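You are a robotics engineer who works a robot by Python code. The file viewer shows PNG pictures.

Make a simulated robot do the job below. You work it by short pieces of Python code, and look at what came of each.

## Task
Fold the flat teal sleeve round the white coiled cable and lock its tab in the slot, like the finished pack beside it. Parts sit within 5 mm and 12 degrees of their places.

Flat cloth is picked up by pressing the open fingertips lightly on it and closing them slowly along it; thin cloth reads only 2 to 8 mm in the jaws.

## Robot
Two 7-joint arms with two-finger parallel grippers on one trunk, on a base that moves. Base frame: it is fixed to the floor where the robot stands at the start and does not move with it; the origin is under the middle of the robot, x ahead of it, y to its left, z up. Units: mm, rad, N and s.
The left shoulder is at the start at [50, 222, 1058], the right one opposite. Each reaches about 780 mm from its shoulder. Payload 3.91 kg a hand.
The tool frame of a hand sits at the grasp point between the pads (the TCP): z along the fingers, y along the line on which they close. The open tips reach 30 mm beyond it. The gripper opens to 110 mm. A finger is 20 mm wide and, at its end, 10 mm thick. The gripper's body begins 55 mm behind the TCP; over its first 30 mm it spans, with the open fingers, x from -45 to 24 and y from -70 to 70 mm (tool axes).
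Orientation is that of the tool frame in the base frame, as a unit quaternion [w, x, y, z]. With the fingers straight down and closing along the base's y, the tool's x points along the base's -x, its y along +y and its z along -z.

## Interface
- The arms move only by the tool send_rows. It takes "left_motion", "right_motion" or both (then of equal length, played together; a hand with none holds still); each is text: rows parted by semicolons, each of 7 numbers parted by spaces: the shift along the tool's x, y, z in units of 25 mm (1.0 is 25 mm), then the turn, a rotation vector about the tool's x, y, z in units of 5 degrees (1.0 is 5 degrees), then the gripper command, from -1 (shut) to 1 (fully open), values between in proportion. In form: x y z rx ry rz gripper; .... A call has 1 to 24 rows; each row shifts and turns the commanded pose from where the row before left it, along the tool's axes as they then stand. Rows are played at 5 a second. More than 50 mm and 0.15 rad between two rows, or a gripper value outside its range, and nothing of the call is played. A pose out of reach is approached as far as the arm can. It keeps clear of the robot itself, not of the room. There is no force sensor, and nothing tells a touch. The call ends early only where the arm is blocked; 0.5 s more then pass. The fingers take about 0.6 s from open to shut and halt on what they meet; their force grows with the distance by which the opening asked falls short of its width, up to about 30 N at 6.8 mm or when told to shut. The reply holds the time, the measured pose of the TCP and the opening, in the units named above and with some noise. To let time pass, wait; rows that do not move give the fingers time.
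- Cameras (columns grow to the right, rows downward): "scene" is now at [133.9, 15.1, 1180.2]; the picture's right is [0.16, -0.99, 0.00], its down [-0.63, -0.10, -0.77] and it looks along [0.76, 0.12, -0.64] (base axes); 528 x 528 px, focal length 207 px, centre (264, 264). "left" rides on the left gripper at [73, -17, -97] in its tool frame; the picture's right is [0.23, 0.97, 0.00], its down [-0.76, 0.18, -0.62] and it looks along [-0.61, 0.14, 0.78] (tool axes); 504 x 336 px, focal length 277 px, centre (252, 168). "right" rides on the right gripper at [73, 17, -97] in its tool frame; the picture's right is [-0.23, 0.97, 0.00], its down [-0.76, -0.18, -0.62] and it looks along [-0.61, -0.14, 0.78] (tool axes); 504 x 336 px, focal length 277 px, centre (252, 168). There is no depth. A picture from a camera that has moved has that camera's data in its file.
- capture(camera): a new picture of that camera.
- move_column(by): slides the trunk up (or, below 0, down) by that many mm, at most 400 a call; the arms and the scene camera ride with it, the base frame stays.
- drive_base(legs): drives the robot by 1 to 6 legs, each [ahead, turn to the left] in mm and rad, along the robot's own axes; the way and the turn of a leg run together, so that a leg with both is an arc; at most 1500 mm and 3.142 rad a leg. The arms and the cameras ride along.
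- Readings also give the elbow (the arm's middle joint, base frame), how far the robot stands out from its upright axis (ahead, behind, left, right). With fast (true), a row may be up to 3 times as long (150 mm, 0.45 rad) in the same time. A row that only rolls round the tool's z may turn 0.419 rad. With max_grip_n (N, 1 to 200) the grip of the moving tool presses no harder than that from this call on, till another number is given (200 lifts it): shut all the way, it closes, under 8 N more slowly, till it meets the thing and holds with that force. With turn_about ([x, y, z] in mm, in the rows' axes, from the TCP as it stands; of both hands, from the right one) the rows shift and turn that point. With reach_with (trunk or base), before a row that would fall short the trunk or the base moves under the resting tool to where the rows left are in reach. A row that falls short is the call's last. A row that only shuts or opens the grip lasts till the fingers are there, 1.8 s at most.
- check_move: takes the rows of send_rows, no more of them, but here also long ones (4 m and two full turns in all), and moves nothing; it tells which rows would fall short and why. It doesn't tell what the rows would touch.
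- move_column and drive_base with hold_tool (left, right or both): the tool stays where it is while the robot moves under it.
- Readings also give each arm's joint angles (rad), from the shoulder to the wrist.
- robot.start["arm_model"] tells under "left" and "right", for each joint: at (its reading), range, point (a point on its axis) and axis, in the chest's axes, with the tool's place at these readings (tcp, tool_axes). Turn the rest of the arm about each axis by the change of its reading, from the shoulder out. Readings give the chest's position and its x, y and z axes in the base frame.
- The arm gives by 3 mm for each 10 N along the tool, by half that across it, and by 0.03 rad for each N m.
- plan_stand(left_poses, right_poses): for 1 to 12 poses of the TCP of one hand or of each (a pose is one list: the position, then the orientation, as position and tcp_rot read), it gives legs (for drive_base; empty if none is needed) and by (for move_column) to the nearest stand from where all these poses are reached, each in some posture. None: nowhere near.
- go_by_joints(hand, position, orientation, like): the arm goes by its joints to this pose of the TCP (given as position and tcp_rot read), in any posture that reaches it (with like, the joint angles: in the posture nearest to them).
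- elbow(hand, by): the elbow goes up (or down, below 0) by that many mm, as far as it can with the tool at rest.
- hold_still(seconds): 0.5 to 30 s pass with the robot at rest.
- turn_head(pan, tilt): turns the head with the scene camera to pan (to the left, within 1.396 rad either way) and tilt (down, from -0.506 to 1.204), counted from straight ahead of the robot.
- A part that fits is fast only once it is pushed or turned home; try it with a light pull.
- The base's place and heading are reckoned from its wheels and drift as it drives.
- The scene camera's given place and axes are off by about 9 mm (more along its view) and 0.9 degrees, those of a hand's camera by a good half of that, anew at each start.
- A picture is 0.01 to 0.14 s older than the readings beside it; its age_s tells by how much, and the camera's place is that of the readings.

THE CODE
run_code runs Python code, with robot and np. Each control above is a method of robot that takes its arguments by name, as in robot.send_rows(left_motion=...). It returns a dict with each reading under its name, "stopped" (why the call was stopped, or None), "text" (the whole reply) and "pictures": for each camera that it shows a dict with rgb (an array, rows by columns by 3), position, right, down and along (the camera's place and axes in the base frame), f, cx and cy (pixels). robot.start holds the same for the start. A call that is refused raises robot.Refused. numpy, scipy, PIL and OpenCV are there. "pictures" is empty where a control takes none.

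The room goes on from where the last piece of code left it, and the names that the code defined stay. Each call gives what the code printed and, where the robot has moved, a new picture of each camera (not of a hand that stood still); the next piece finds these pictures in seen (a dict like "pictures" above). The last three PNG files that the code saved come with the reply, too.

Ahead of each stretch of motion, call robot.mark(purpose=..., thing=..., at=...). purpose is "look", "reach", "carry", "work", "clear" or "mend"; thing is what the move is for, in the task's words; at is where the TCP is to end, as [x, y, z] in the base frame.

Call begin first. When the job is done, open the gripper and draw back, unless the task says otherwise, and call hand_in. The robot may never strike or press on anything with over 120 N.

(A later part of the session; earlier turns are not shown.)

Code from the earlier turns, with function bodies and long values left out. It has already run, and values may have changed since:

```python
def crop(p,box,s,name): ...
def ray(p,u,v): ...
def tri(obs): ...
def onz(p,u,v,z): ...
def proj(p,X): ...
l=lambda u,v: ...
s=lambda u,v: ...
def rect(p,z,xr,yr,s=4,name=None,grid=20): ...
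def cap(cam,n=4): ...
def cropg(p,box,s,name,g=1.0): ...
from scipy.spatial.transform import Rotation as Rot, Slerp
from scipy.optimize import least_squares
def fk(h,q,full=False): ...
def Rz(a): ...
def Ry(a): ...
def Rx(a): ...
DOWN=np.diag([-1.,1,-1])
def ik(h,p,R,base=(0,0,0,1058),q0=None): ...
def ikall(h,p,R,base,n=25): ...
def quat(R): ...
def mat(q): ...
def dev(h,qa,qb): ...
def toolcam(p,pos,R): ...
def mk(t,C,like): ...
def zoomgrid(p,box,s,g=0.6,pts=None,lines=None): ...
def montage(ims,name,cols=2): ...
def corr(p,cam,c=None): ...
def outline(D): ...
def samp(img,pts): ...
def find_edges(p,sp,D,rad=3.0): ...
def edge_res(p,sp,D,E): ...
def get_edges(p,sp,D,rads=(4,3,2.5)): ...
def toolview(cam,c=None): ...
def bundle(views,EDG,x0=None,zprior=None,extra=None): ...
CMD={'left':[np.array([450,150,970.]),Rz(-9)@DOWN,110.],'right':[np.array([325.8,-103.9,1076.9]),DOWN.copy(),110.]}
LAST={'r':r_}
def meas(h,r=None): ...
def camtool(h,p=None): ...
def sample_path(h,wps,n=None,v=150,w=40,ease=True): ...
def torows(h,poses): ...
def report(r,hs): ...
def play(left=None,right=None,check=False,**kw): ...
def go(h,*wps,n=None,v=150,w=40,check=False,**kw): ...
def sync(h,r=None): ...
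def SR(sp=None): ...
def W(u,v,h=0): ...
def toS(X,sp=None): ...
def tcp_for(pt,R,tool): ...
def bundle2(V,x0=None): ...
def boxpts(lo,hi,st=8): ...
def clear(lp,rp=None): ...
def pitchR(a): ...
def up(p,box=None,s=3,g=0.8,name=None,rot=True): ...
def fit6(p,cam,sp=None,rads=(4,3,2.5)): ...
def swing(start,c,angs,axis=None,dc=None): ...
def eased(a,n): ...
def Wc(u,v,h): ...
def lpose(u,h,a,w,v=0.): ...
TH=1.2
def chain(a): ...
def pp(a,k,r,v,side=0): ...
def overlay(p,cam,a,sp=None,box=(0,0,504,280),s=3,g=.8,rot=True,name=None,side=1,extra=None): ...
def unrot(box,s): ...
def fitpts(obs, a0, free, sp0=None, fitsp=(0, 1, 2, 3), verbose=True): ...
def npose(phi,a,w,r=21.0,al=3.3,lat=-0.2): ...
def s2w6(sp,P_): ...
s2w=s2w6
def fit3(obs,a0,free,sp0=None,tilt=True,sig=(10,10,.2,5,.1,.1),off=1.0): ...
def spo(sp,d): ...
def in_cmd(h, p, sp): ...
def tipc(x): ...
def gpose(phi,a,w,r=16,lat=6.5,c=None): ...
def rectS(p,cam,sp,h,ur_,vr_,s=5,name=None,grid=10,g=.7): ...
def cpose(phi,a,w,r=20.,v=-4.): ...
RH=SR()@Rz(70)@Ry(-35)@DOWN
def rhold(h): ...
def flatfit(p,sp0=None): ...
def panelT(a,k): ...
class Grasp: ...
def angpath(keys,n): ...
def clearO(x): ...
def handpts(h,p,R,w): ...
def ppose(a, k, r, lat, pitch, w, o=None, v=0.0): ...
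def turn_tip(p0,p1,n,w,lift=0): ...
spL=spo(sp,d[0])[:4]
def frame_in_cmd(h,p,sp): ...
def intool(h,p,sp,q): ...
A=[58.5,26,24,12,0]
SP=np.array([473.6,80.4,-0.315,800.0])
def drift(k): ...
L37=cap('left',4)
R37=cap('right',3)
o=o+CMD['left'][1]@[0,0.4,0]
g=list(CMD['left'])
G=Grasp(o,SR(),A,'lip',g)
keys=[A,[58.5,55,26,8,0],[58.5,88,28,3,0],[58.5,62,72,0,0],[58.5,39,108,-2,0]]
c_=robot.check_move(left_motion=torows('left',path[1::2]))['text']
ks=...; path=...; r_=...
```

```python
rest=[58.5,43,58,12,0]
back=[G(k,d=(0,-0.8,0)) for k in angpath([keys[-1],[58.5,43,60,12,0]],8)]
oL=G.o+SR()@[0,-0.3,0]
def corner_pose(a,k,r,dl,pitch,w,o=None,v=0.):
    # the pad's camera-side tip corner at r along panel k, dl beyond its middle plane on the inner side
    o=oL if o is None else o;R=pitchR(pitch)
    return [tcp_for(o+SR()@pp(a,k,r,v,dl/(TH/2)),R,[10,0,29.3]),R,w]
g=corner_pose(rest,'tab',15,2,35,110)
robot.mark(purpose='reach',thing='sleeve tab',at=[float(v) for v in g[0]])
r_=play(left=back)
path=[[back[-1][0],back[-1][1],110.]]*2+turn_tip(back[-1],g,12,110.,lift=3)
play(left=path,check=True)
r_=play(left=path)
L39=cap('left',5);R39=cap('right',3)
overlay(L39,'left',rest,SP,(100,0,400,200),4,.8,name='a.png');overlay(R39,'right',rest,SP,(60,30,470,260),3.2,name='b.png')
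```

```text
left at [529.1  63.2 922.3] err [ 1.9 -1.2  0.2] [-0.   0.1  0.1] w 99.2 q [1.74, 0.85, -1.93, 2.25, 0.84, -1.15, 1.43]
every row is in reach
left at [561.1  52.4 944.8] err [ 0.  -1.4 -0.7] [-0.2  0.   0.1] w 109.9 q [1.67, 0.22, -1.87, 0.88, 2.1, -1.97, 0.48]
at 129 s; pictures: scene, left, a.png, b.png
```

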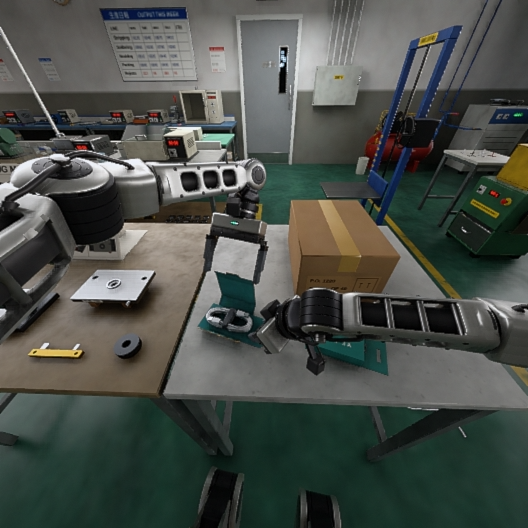

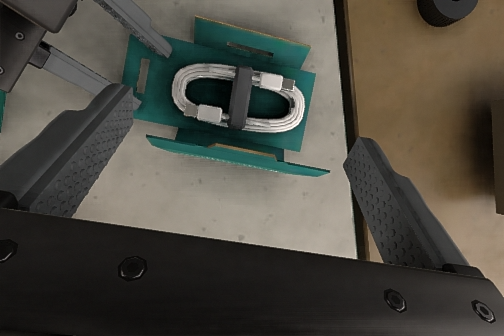

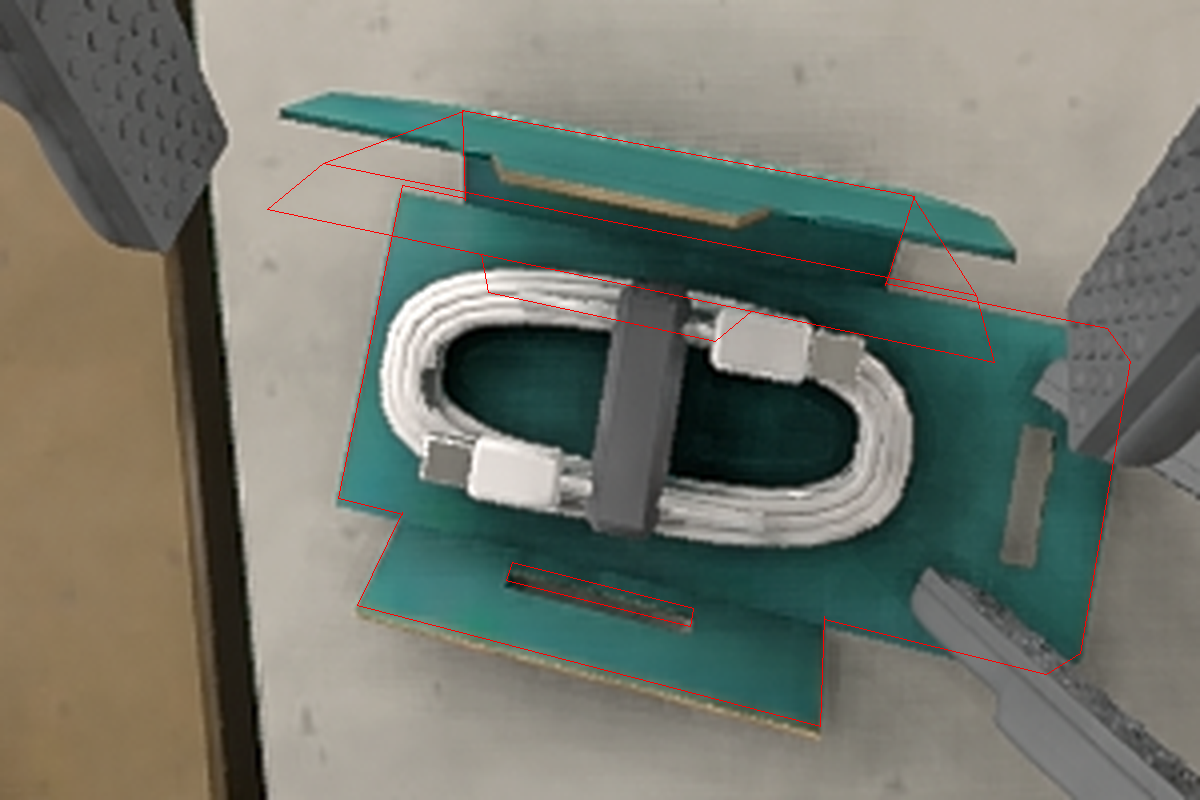

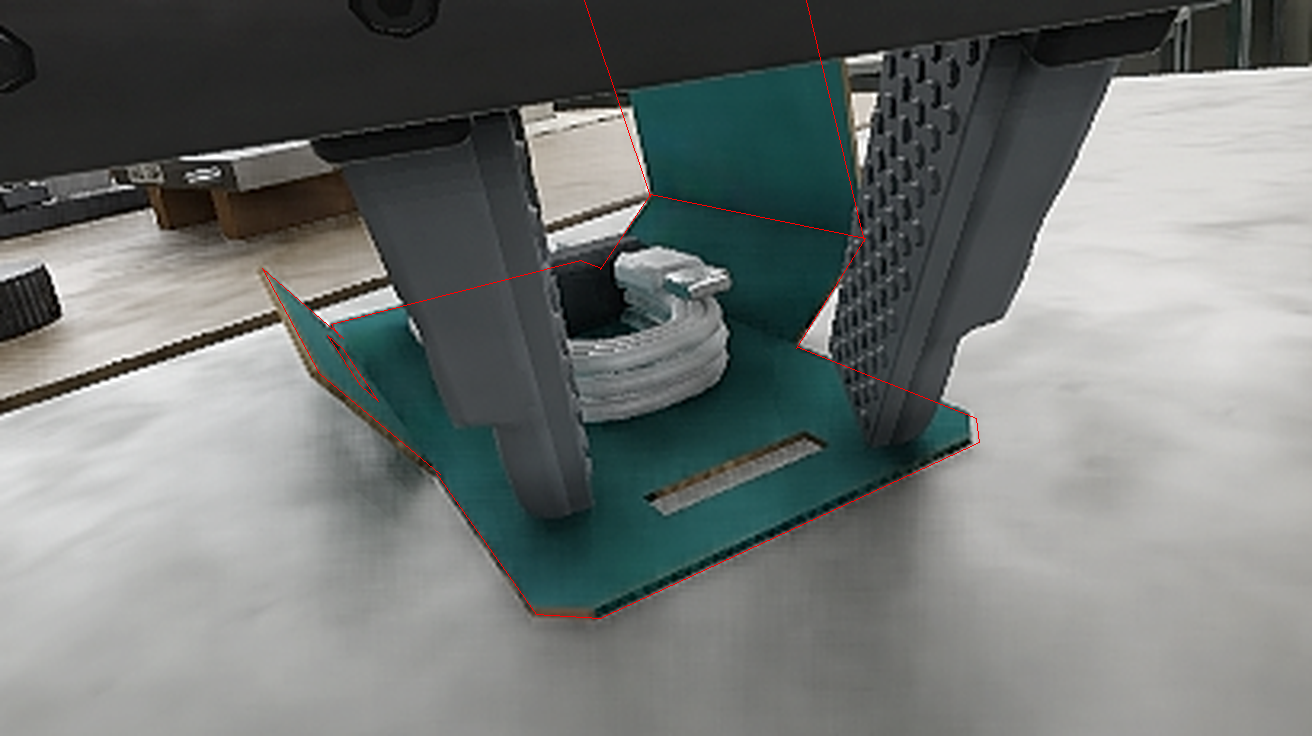

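```python
def fit4(obs,a0,sa,sp0=None,off=1.0,tilt=False):
    sp0=np.r_[np.array(SP if sp0 is None else sp0,float),0,0][:6];sig=np.array((6,6,.08,.7,.003,.003) if not tilt else (10,10,.2,4,.08,.08));a0=np.array(a0,float);sa=np.array(sa,float)
    def un(x): return a0+x[:5],sp0+x[5:11],x[11:].reshape(-1,3)
    def f(x):
        a,sp,d=un(x);res=[x[:5]/sa,(sp-sp0)/sig,d.ravel()/off]
        for (cam,p,pts),dd in zip(obs,d):
            pc=corr(p,cam)
            for k,r,v,sd,uv in pts: res.append((proj(pc,s2w(sp,[pp(a,k,r,v,sd)])+dd)[0]-uv)/.6)
        return np.concatenate(res)
    s_=least_squares(f,np.zeros(11+3*len(obs)),x_scale='jac');a,sp,d=un(s_.x)
    print('angles',np.round(a,1),'+-',np.round(np.sqrt(np.diag(np.linalg.inv(s_.jac.T@s_.jac)))[:5],1),'sp',np.round(sp,3).tolist(),'off',np.round(d,1).tolist(),'cost',round(s_.cost,1))
    return a,sp,d
ul=unrot((100,0,400,200),4);ur=unrot((60,30,470,260),3.2)
RB=[('base',0,-98.5,1,ur(529,611)),('base',6,-104.5,1,ur(594,614)),('base',70.4,-104.5,1,ur(969,438)),('base',76.4,-98.5,1,ur(969,412)),('base',76.4,-50,1,ur(798,343))]
obs=[('left',L39,[('lip',18.7,50,1,ul(280,117)),('lip',18.7,-50,1,ul(1016,262)),('lip',0,50,-1,ul(330,92)),('lip',0,-50,-1,ul(990,215)),('tab',9.5,14.8,1,ul(499,180)),('tab',9.5,-14.8,1,ul(738,228)),
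 ('base',76.4,66,1,ul(400,193)),('base',0,66,1,ul(337,505)),('base',0,-50,1,ul(824,624)),('base',76.4,-50,1,ul(890,290)),('near',26.9,50,1,ul(358,610)),('near',26.9,-50,1,ul(820,730))]),
('right',R39,[('lid',0,50,1,ur(648,194)),('near',26.9,50,0,ur(257,266)),('near',26.9,-50,0,ur(311,373))]+RB)]
A,sp,d=fit4(obs,[58.5,43,52,12,0],[3,10,10,6,1.5]);spL=spo(sp,d[0])[:4]
overlay(L39,'left',A,spL,(130,110,350,200),6,.8,name='a.png')
rectS(L39,'left',spL,20,(-5,85),(-70,70),8,'b.png')
print(np.round(intool('left',L39,spL,[pp(A,'tab',r,v) for r in (0,9.5) for v in (15,-15)]),1))
oL,Q=frame_in_cmd('left',L39,spL);print(toS(oL),np.degrees(Rot.from_matrix(SR().T@Q).as_rotvec()))
```

```text
angles [59.4 41.9 50.6 11.2  0.2] +- [0.6 1.2 1.6 1.  1.3] sp [472.718, 80.937, -0.313, 800.214, -0.001, -0.003] off [[-0.2, -0.2, 0.1], [0.2, 0.2, 0.4]] cost 15.3
[[-14.7  15.2  27.6]
 [-14.8 -14.8  27.7]
 [ -7.5  15.1  21.4]
 [ -7.6 -14.9  21.5]]
[-1.615827    2.35088888 -0.47983171] [0.22752066 0.03981756 0.05601139]
at 129 s; pictures: a.png, b.png
```

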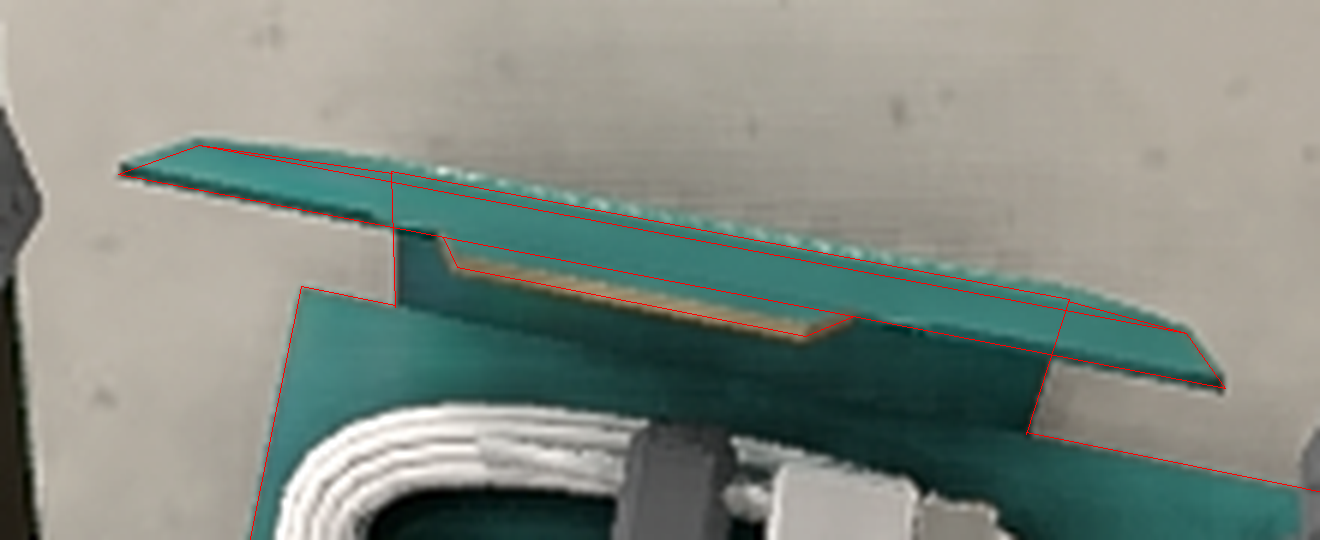

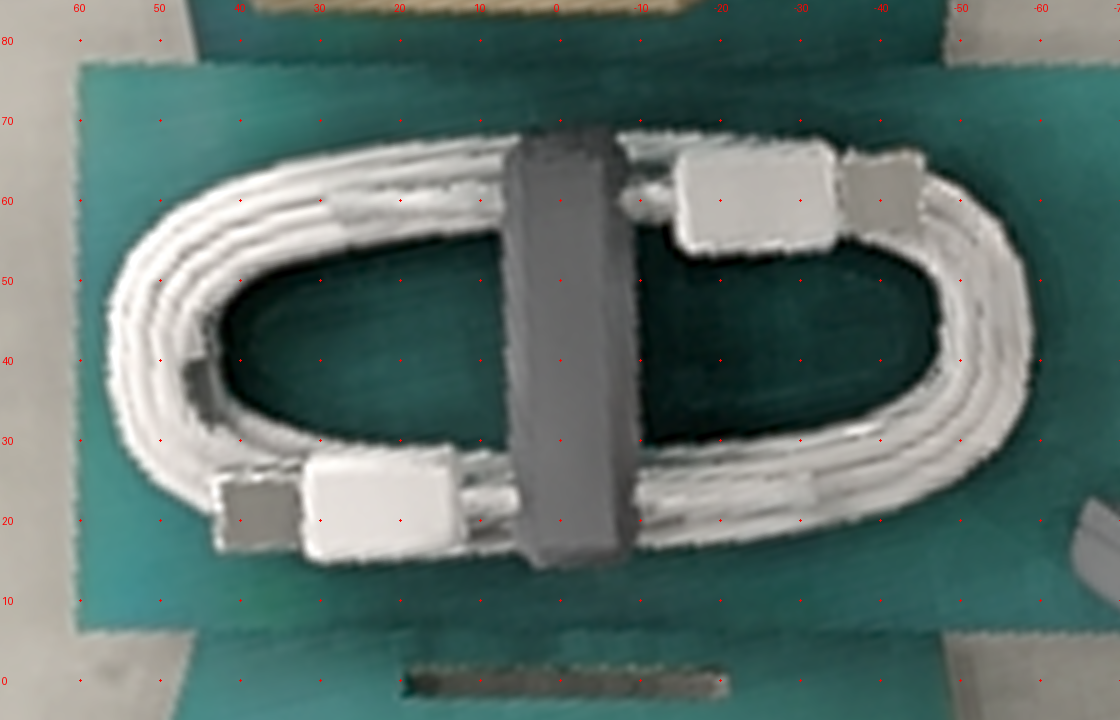

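```python
p0,R0=CMD['left'][0].copy(),CMD['left'][1]
def tm(x,y,z,w): return [p0+R0@np.array([x,y,z]),R0,w]
path=[tm(0,.1,-2.5,80),tm(-1,.1,-4.8,50),tm(-6,.1,-5,46),tm(-12,.1,-4.8,46),tm(-16,.1,-4.2,46),tm(-17,.1,-3.7,46)]
r_=play(left=path,max_grip_n=200)
L40=cap('left',5)
overlay(L40,'left',A,spL,(130,70,350,200),6,.8,name='a.png')
```

```text
left at [576.2  47.4 938.2] err [-0.2 -1.5 -0.6] [-0.1  0.  -0. ] w 46.5 q [1.64, 0.14, -1.87, 0.71, 2.07, -2.0, 0.39]
at 131 s; pictures: scene, left, a.png
```

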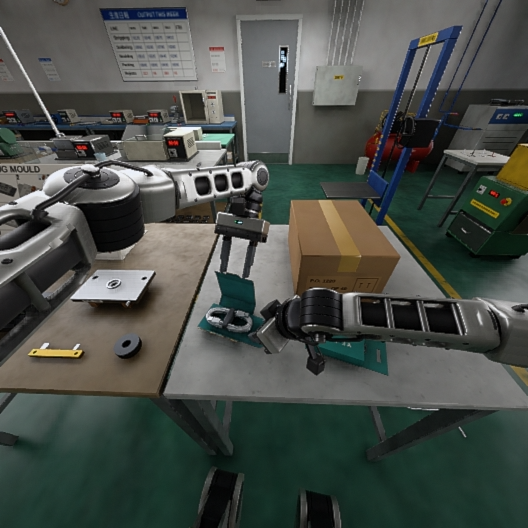

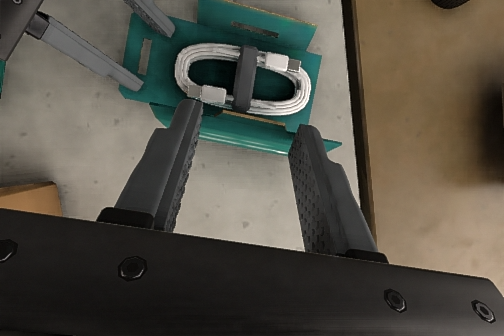

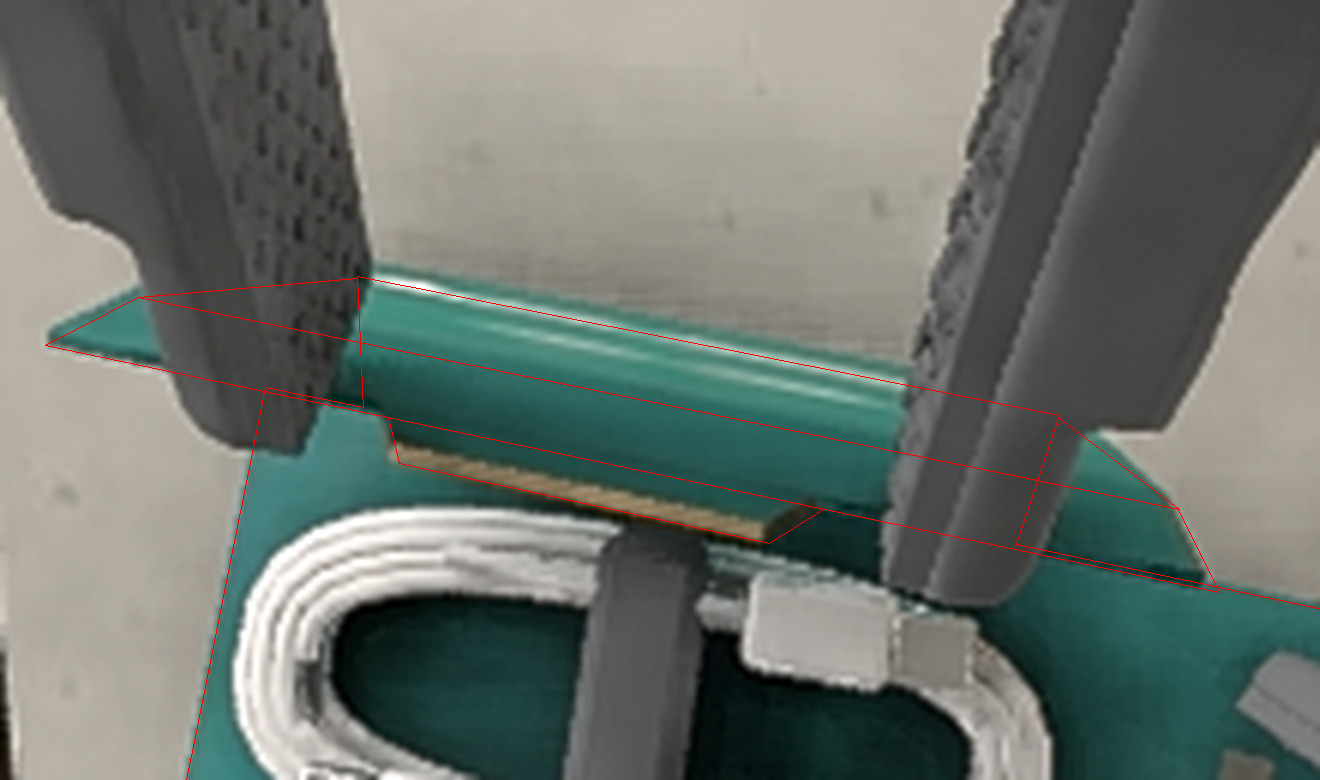

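```python
import inspect
L41=cap('left',6);R41=cap('right',6);S41=cap('scene',4)
overlay(L41,'left',A,spL,box=(0,0,504,336),s=2.6,name='a.png')
up(R41,(0,0,504,336),2.6,.8,'b.png')
up(S41,(150,150,400,400),4,.8,'c.png',rot=False)
```

```text
at 131 s; pictures: a.png, b.png, c.png
```

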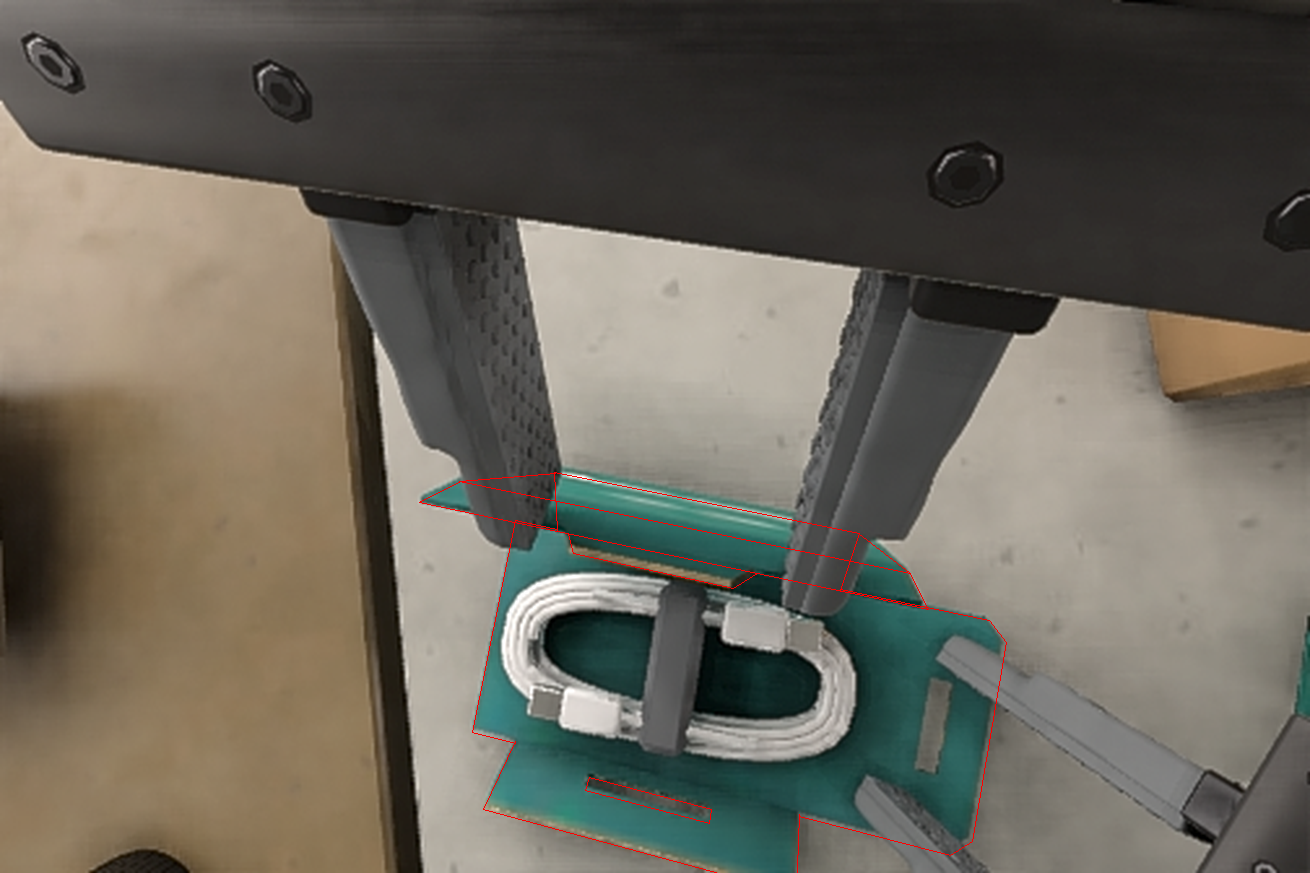

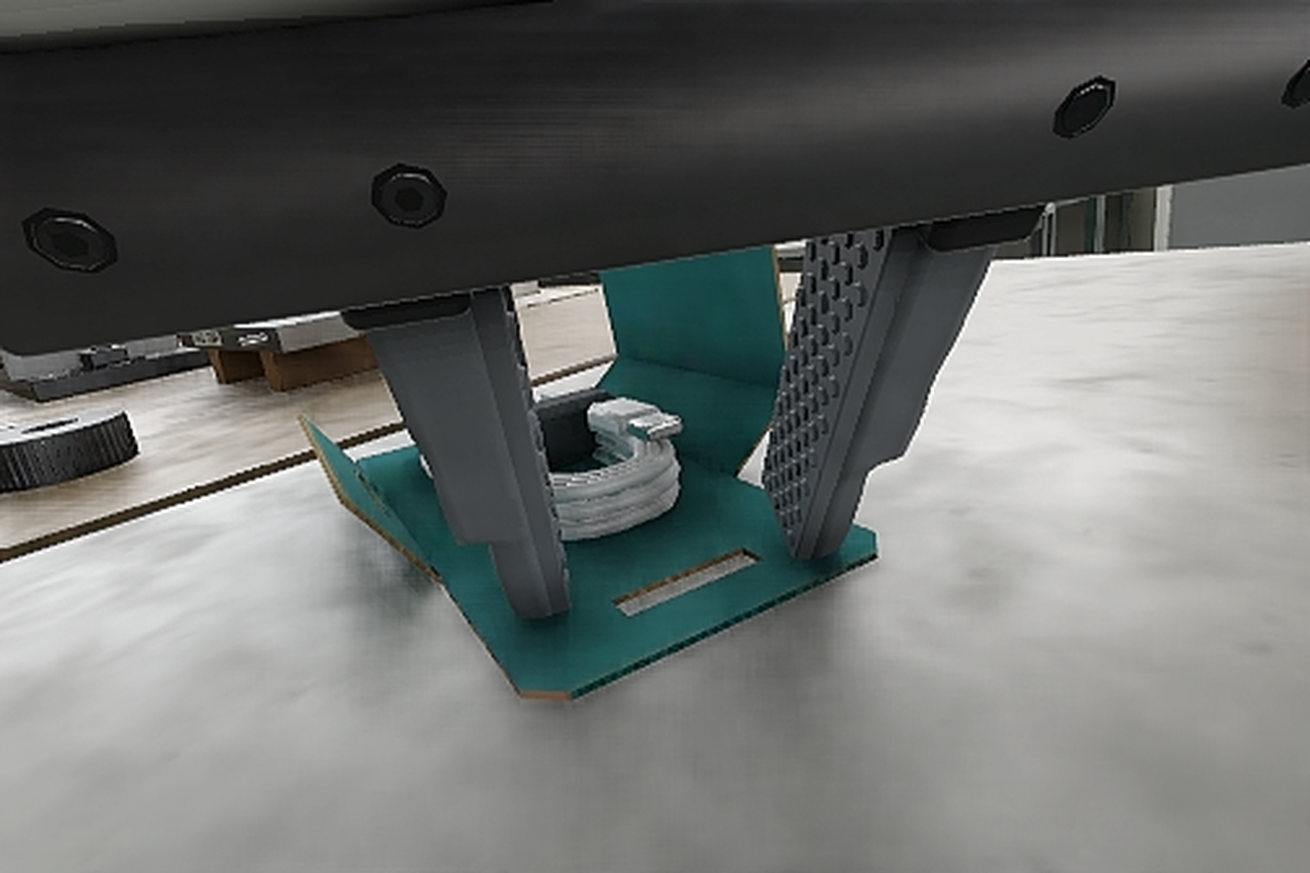

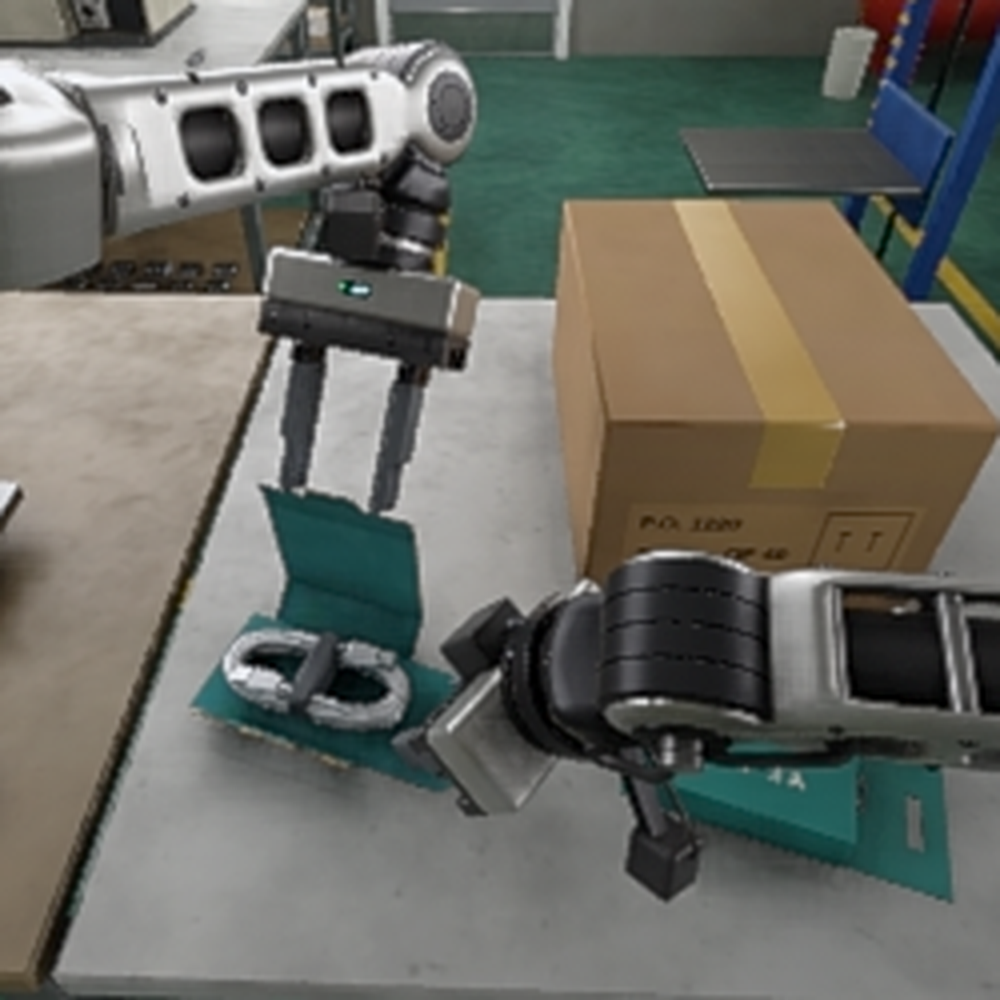

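```python
p,R,w=CMD['left']
p2=p+SR()@np.array([0,0.6,0])
robot.mark(purpose='reach',thing='tab of the teal sleeve',at=p2.round(0).tolist())
r=play(left=[[p2,R,40],[p2,R,34],[p2,R,24],[p2,R,24],[p2,R,24]],max_grip_n=10)
L42=cap('left',6)
overlay(L42,'left',A,spL,box=(120,20,400,200),s=4.5,name='a.png')
up(L42,(120,20,400,200),4.5,.8,'b.png')
```

```text
left at [575.9  47.6 938.1] err [-0.7 -1.9 -0.7] [-0.2 -0.2 -0.1] w 26.0 q [1.64, 0.14, -1.87, 0.73, 2.06, -2.0, 0.4]
at 134 s; pictures: scene, left, a.png, b.png
```

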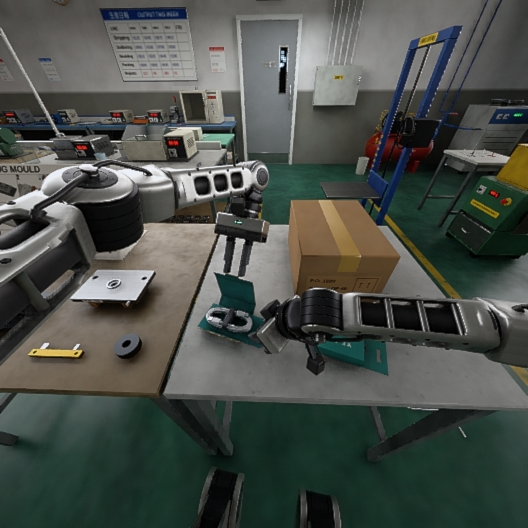

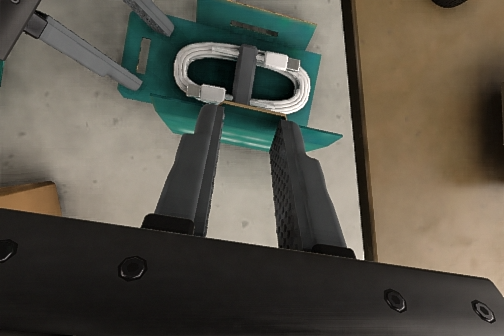

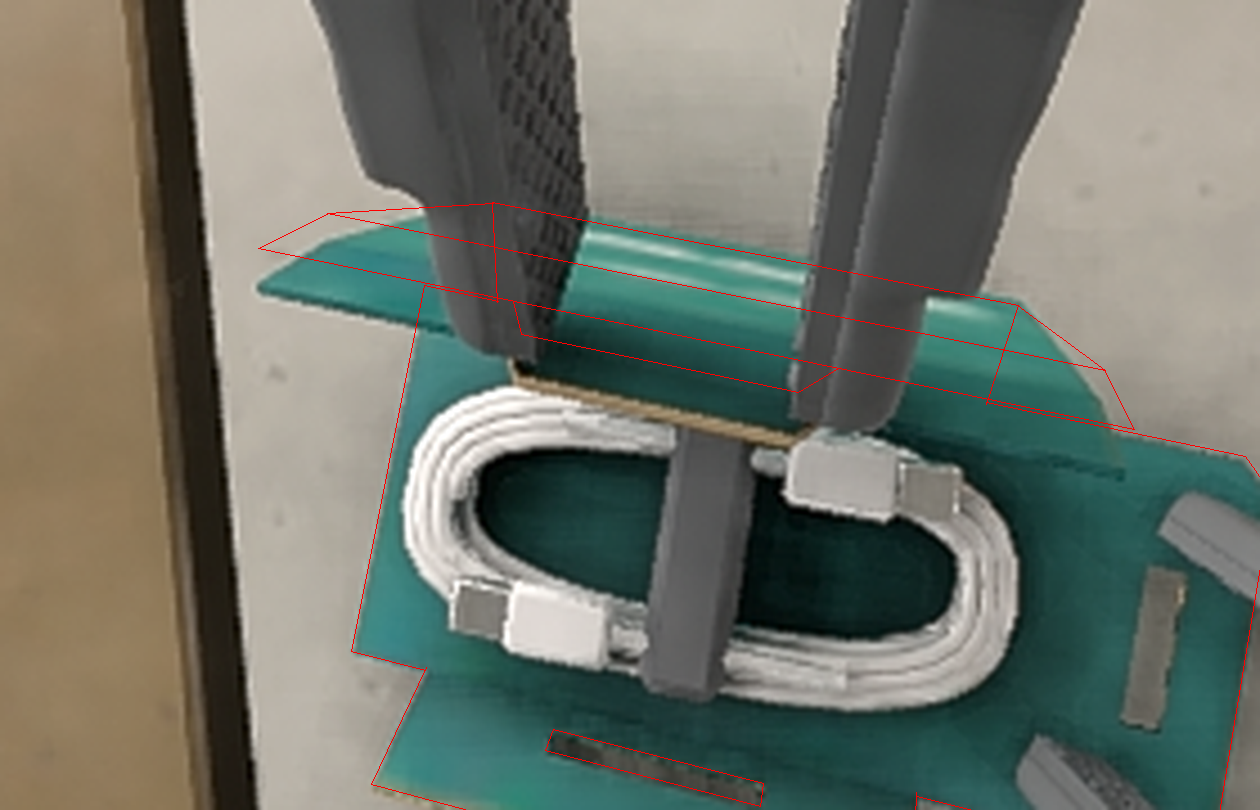

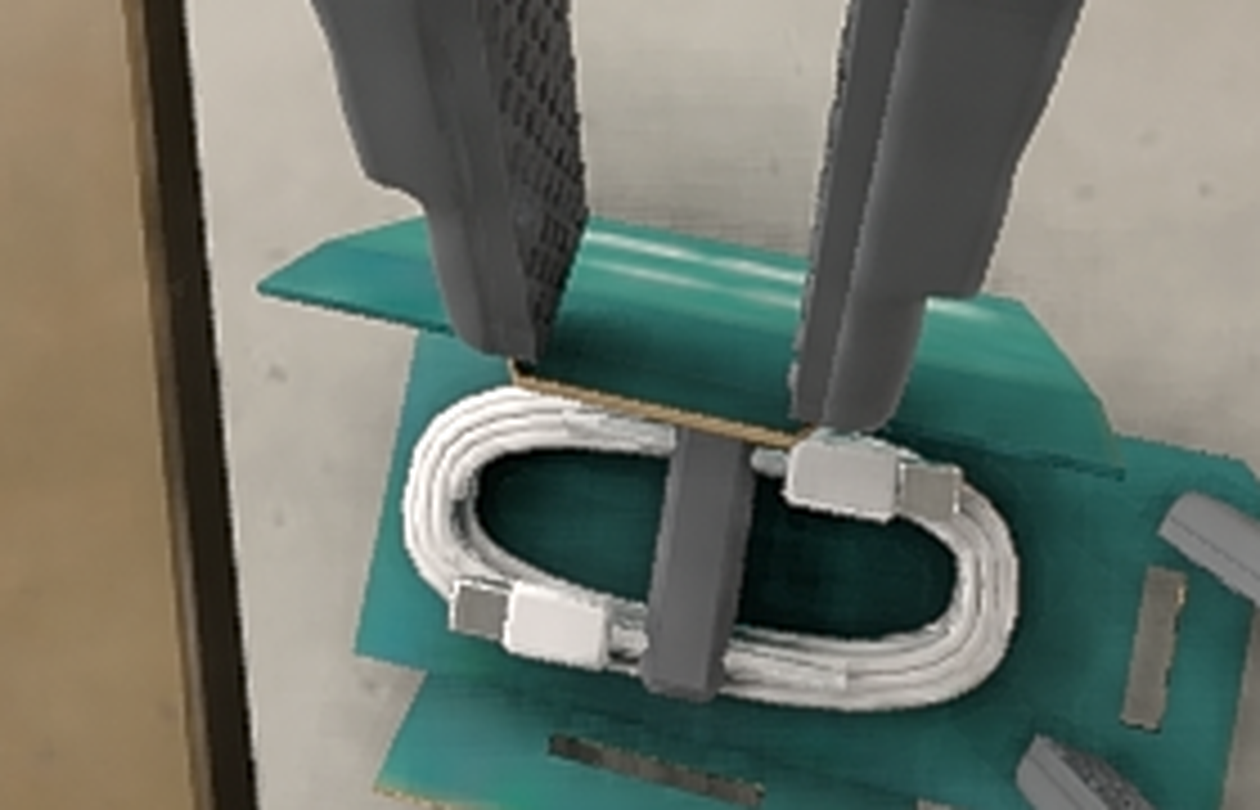

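```python
def hinge_pose(a,k,xz,pitch,w,o=None,v=0.):
    o=oL if o is None else o;R=pitchR(pitch)
    return [tcp_for(o+SR()@pp(a,k,0,v),R,[xz[0],0,xz[1]]),R,w]
g4=hinge_pose(A,'lip',(-7,32),34,110,v=0.3)
G4=Grasp(oL,SR(),A,'lip',g4)
print(g4[0], CMD['left'][0])
for a in ([59,42,50.6,60,0],[59,42,50.6,90,0],[59,38,45,115,0],[59,35,42,128,0]):
    x=G4(a);print(a,np.round(toS(x[0]),1) if callable(toS) else '',clear([x[0],x[1],100]))
a=[59,42,50.6,63,0];lp=G4(a,100)
c=oL+SR()@pp(a,'tab',0,0)
for yaw in (20,35,50,65):
  for pit in (50,60,70,80):
    R=SR()@Rz(yaw)@Ry(-pit)@DOWN
    rp=[tcp_for(c+[0,0,14],R,[0,0,29.3]),R,0]
    print(yaw,pit,clear(lp,rp))
```

```text
[573.37967558  50.67492034 926.76158665] [576.55518696  49.47722794 938.78992792]
[59, 42, 50.6, 60, 0] [ 77.    2.7 125.5] {'body': (61, 173), 'wrist': (117, 226), 'cam': (95, 189), 'fing': (47, 94)}
[59, 42, 50.6, 90, 0] [ 64.4   2.7 114.1] {'body': (32, 136), 'wrist': (88, 166), 'cam': (67, 116), 'fing': (39, 86)}
[59, 38, 45, 115, 0] [ 74.9   2.7 104.2] {'body': (22, 111), 'wrist': (74, 125), 'cam': (56, 69), 'fing': (33, 81)}
[59, 35, 42, 128, 0] [82.8  2.7 97.7] {'body': (22, 97), 'wrist': (63, 104), 'cam': (59, 45), 'fing': (33, 77)}
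20 50 {'body': (2, 170), 'wrist': (2, 221), 'cam': (1, 182), 'fing': (13, 93)}
20 60 {'body': (3, 170), 'wrist': (8, 221), 'cam': (0, 182), 'fing': (16, 93)}
20 70 {'body': (11, 170), 'wrist': (26, 221), 'cam': (1, 182), 'fing': (25, 93)}
20 80 {'body': (23, 170), 'wrist': (44, 221), 'cam': (1, 182), 'fing': (27, 93)}
35 50 {'body': (1, 170), 'wrist': (2, 221), 'cam': (1, 182), 'fing': (5, 93)}
35 60 {'body': (1, 170), 'wrist': (11, 221), 'cam': (1, 182), 'fing': (7, 93)}
35 70 {'body': (3, 170), 'wrist': (28, 221), 'cam': (4, 182), 'fing': (14, 93)}
35 80 {'body': (15, 170), 'wrist': (47, 221), 'cam': (6, 182), 'fing': (18, 93)}
50 50 {'body': (0, 170), 'wrist': (3, 221), 'cam': (1, 182), 'fing': (2, 93)}
50 60 {'body': (2, 170), 'wrist': (14, 221), 'cam': (1, 182), 'fing': (2, 93)}
50 70 {'body': (1, 170), 'wrist': (32, 221), 'cam': (8, 182), 'fing': (4, 93)}
50 80 {'body': (9, 170), 'wrist': (51, 221), 'cam': (26, 182), 'fing': (7, 93)}
65 50 {'body': (0, 170), 'wrist': (6, 221), 'cam': (1, 182), 'fing': (1, 93)}
65 60 {'body': (1, 170), 'wrist': (21, 221), 'cam': (8, 182), 'fing': (1, 93)}
65 70 {'body': (2, 170), 'wrist': (39, 221), 'cam': (17, 182), 'fing': (1, 93)}
65 80 {'body': (9, 170), 'wrist': (58, 221), 'cam': (30, 182), 'fing': (1, 93)}
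at 134 s; pictures: none, as the robot has not moved
```

```python
lp=G4(A,100)
c=oL+SR()@pp(A,'tab',0,0)
print(toS(c))
def chk(h,poses):
    a={h+'_motion':torows(h,poses)}
    return robot.check_move(**a)['text']
for yaw in (0,15,30,45):
  for pit in (40,50,60):
    R=SR()@Rz(yaw)@Ry(-pit)@DOWN
    rp=[tcp_for(c+SR()@[6,0,14],R,[0,0,29.3]),R,0]
    print(yaw,pit,clear(lp,rp),{k:round(v[:,2].min()-800) for k,v in handpts('right',*rp).items()})
print(LAST['r']['right_joint angles'])
print(robot.start['arm_model']['right'])
```

```text
[ 87.53513315   2.35088888 114.47999857]
0 40 {'body': (43, 159), 'wrist': (69, 199), 'cam': (21, 245), 'fing': (37, 96)} {'body': 178, 'wrist': 212, 'cam': 163, 'fing': 122}
0 50 {'body': (48, 159), 'wrist': (88, 199), 'cam': (40, 245), 'fing': (38, 96)} {'body': 164, 'wrist': 189, 'cam': 138, 'fing': 120}
0 60 {'body': (49, 159), 'wrist': (106, 199), 'cam': (59, 245), 'fing': (38, 96)} {'body': 150, 'wrist': 164, 'cam': 108, 'fing': 119}
15 40 {'body': (40, 159), 'wrist': (66, 199), 'cam': (17, 245), 'fing': (34, 96)} {'body': 178, 'wrist': 212, 'cam': 163, 'fing': 122}
15 50 {'body': (45, 159), 'wrist': (85, 199), 'cam': (35, 245), 'fing': (33, 96)} {'body': 164, 'wrist': 189, 'cam': 138, 'fing': 120}
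15 60 {'body': (48, 159), 'wrist': (103, 199), 'cam': (54, 245), 'fing': (33, 96)} {'body': 150, 'wrist': 164, 'cam': 108, 'fing': 119}
30 40 {'body': (29, 159), 'wrist': (58, 199), 'cam': (12, 245), 'fing': (29, 96)} {'body': 178, 'wrist': 212, 'cam': 163, 'fing': 122}
30 50 {'body': (36, 159), 'wrist': (77, 199), 'cam': (29, 245), 'fing': (29, 96)} {'body': 164, 'wrist': 189, 'cam': 138, 'fing': 120}
30 60 {'body': (45, 159), 'wrist': (95, 199), 'cam': (48, 245), 'fing': (28, 96)} {'body': 150, 'wrist': 164, 'cam': 108, 'fing': 119}
45 40 {'body': (12, 159), 'wrist': (49, 199), 'cam': (7, 245), 'fing': (25, 96)} {'body': 178, 'wrist': 212, 'cam': 163, 'fing': 122}
45 50 {'body': (20, 159), 'wrist': (67, 199), 'cam': (25, 245), 'fing': (23, 96)} {'body': 164, 'wrist': 189, 'cam': 138, 'fing': 120}
45 60 {'body': (28, 159), 'wrist': (85, 199), 'cam': (44, 245), 'fing': (21, 96)} {'body': 150, 'wrist': 164, 'cam': 108, 'fing': 119}
[1.262, 0.429, -1.681, 1.92, -2.271, 0.92, -2.515]
{'at': [1.83905, 0.54192, -1.12015, 1.934, -1.10619, 2.00992, -1.58912], 'range': [[-1.15192, 2.96706], [-0.40143, 2.56563], [-2.56563, 2.56563], [0.03491, 2.51327], [-2.86234, 2.86234], [-2.00713, 2.00713], [-3.00197, 3.00197]], 'point': [[50.0, -157.8, 0.0], [50.0, -222.2, 0.0], [123.8, -268.3, 20.3], [302.5, -360.3, 78.4], [321.9, -281.1, 125.9], [325.2, -104.1, 209.5], [325.2, -104.0, 154.5]], 'axis': [[0.0, -1.0, 0.0], [0.2651, 0.0, -0.9642], [0.8261, -0.5158, 0.2271], [-0.4552, -0.3732, 0.8084], [0.017, 0.9041, 0.4269], [-0.9998, 0.0188, -0.0001], [0.0002, 0.002, -1.0]], 'slides': [False, False, False, False, False, False, False], 'tcp': [325.2, -103.7, 19.5], 'tool_axes': [[-1.0, 0.0005, -0.0002], [0.0005, 1.0, 0.002], [0.0002, 0.002, -1.0]]}
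at 134 s; pictures: none, as the robot has not moved
```

```python
lift=[rhold(40),RH,20]
for yaw in (0,12,25):
    R=SR()@Rz(yaw)@Ry(-55)@DOWN
    rp=[tcp_for(c+SR()@[-25,0,14],R,[0,0,29.3]),R,0]
    rp2=[tcp_for(c+SR()@[8,0,14],R,[0,0,29.3]),R,0]
    print(yaw,chk('right',[lift,rp,rp2])[:600])
print(chk('left',[[CMD['left'][0],CMD['left'][1],110],g4,G4([59,42,50.6,60,0]),G4([59,42,50.6,90,0]),G4([59,38,45,115,0]),G4([59,35,42,128,0])])[:800])
```

```text
0 every row is in reach
12 every row is in reach
25 every row is in reach
every row is in reach
at 134 s; pictures: scene
```

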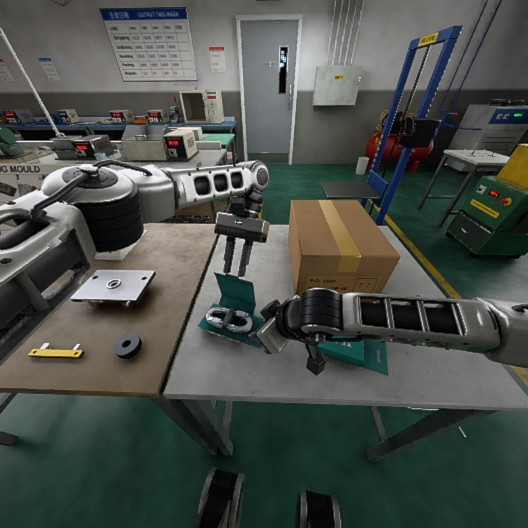

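```python
p,R,w=CMD['left']
robot.mark(purpose='reach',thing='lip of the teal sleeve',at=g4[0].round(0).tolist())
r=play(left=[[p,R,60],[p,R,110],[p,R,110],[p,R,110]],max_grip_n=200)
print(meas('left',r)[2])
if meas('left',r)[2]>107:
    r=go('left',g4,n=5)
L43=cap('left',6)
overlay(L43,'left',A,spL,box=(60,20,480,260),s=3,name='a.png')
up(L43,(60,20,480,260),3,.8,'b.png')
```

```text
left at [576.   47.5 938.3] err [-0.6 -2.  -0.5] [-0.1  0.  -0. ] w 109.8 q [1.64, 0.14, -1.87, 0.72, 2.06, -2.0, 0.4]
109.8
left at [573.5  50.1 926.1] err [ 0.1 -0.6 -0.7] [ 0.3 -0.1 -0.1] w 109.8 q [1.62, 0.17, -1.87, 0.78, 2.05, -1.96, 0.42]
at 137 s; pictures: scene, left, a.png, b.png
```

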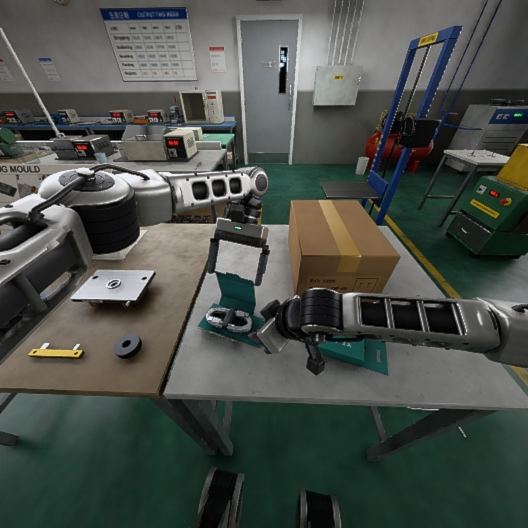

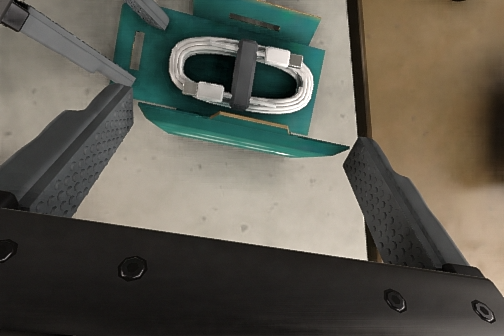

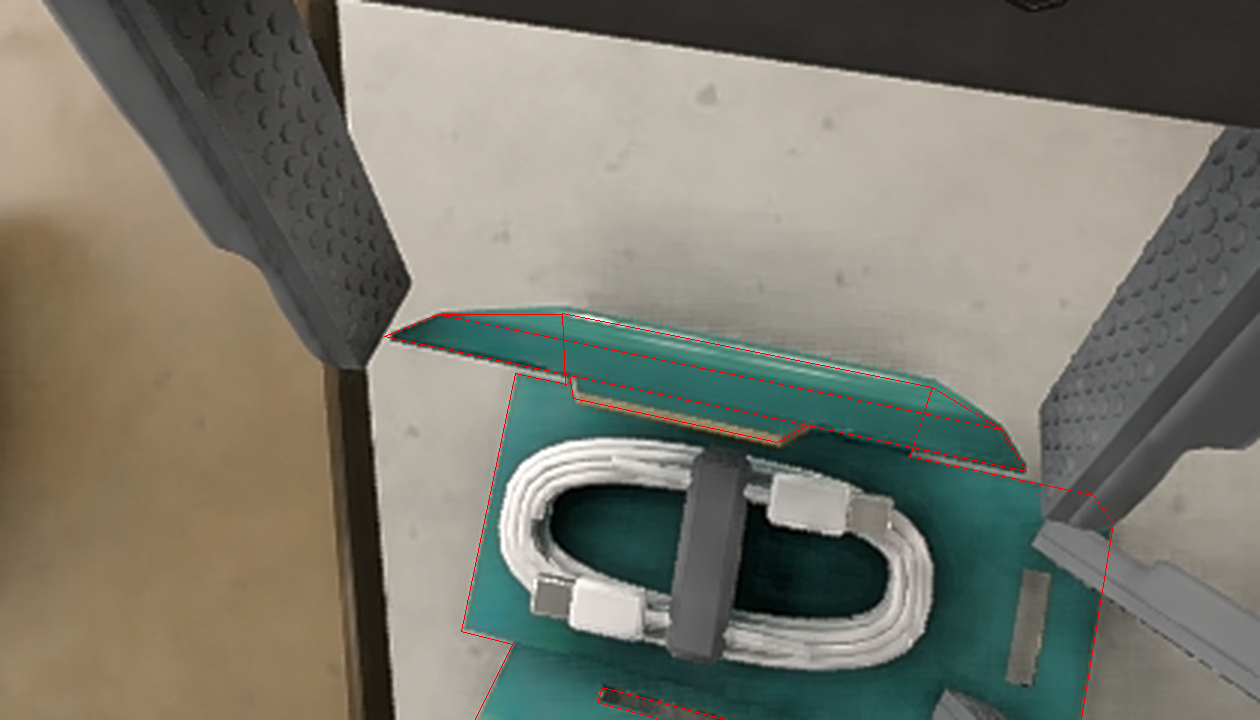

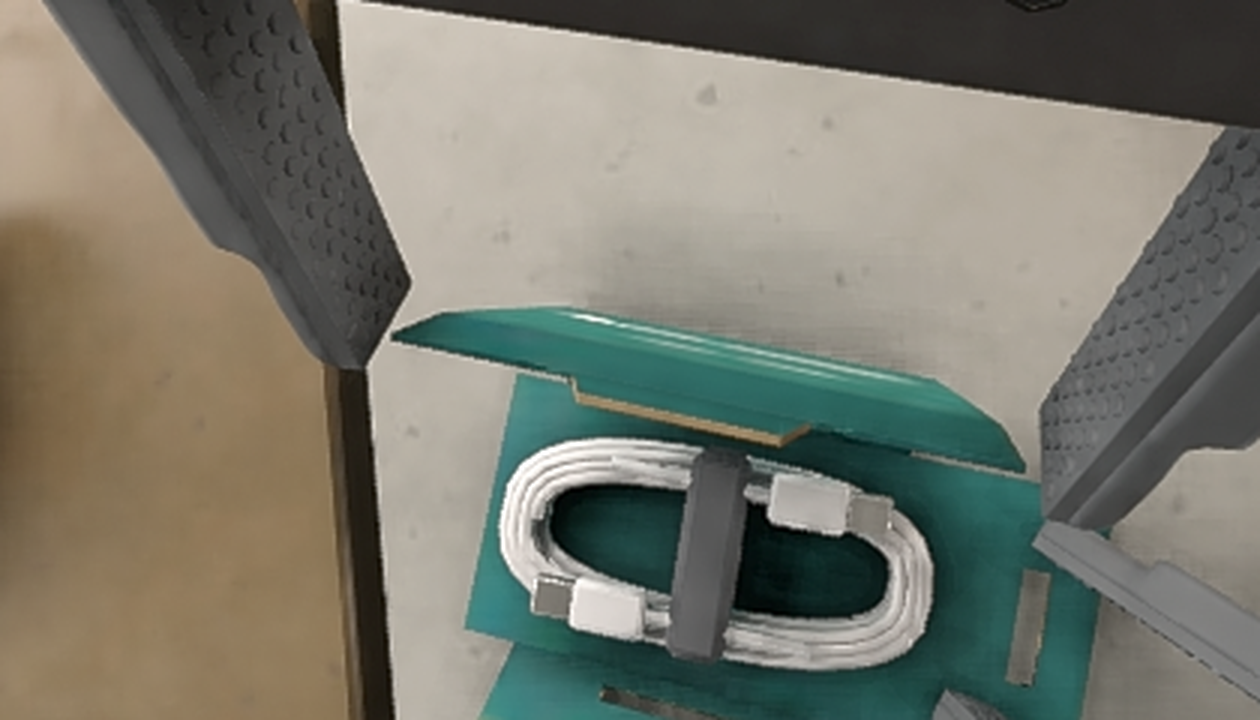

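```python
pt,Rt=camtool('left',L43)
def toolline(pt,Rt,pts): return [pt+Rt@np.array(q,float) for q in pts]
ex=[toolline(pt,Rt,[(10,s*55,10),(10,s*55,29.3),(-10,s*55,29.3),(-10,s*55,10)]) for s in (1,-1)]
ex+=[toolline(pt,Rt,[(-7,s*55,32),(-7+.75*18.7,s*55,32-.66*18.7)]) for s in (1,-1)]
i1=overlay(L43,'left',A,spL,box=(310,110,400,200),s=7,extra=ex)
i2=overlay(L43,'left',A,spL,box=(90,60,180,150),s=7,extra=ex)
montage([i1,i2,up(L43,(310,110,400,200),7),up(L43,(90,60,180,150),7)],'a.png')
print(intool('left',L43,spL,[pp(A,'lip',r_,v) for r_ in (0,18.7) for v in (50,-50)]).round(1))
```

```text
[[ -6.2  49.5  31.1]
 [ -5.9 -50.5  30.5]
 [  7.6  49.6  18.5]
 [  7.9 -50.4  17.9]]
at 137 s; pictures: a.png
```

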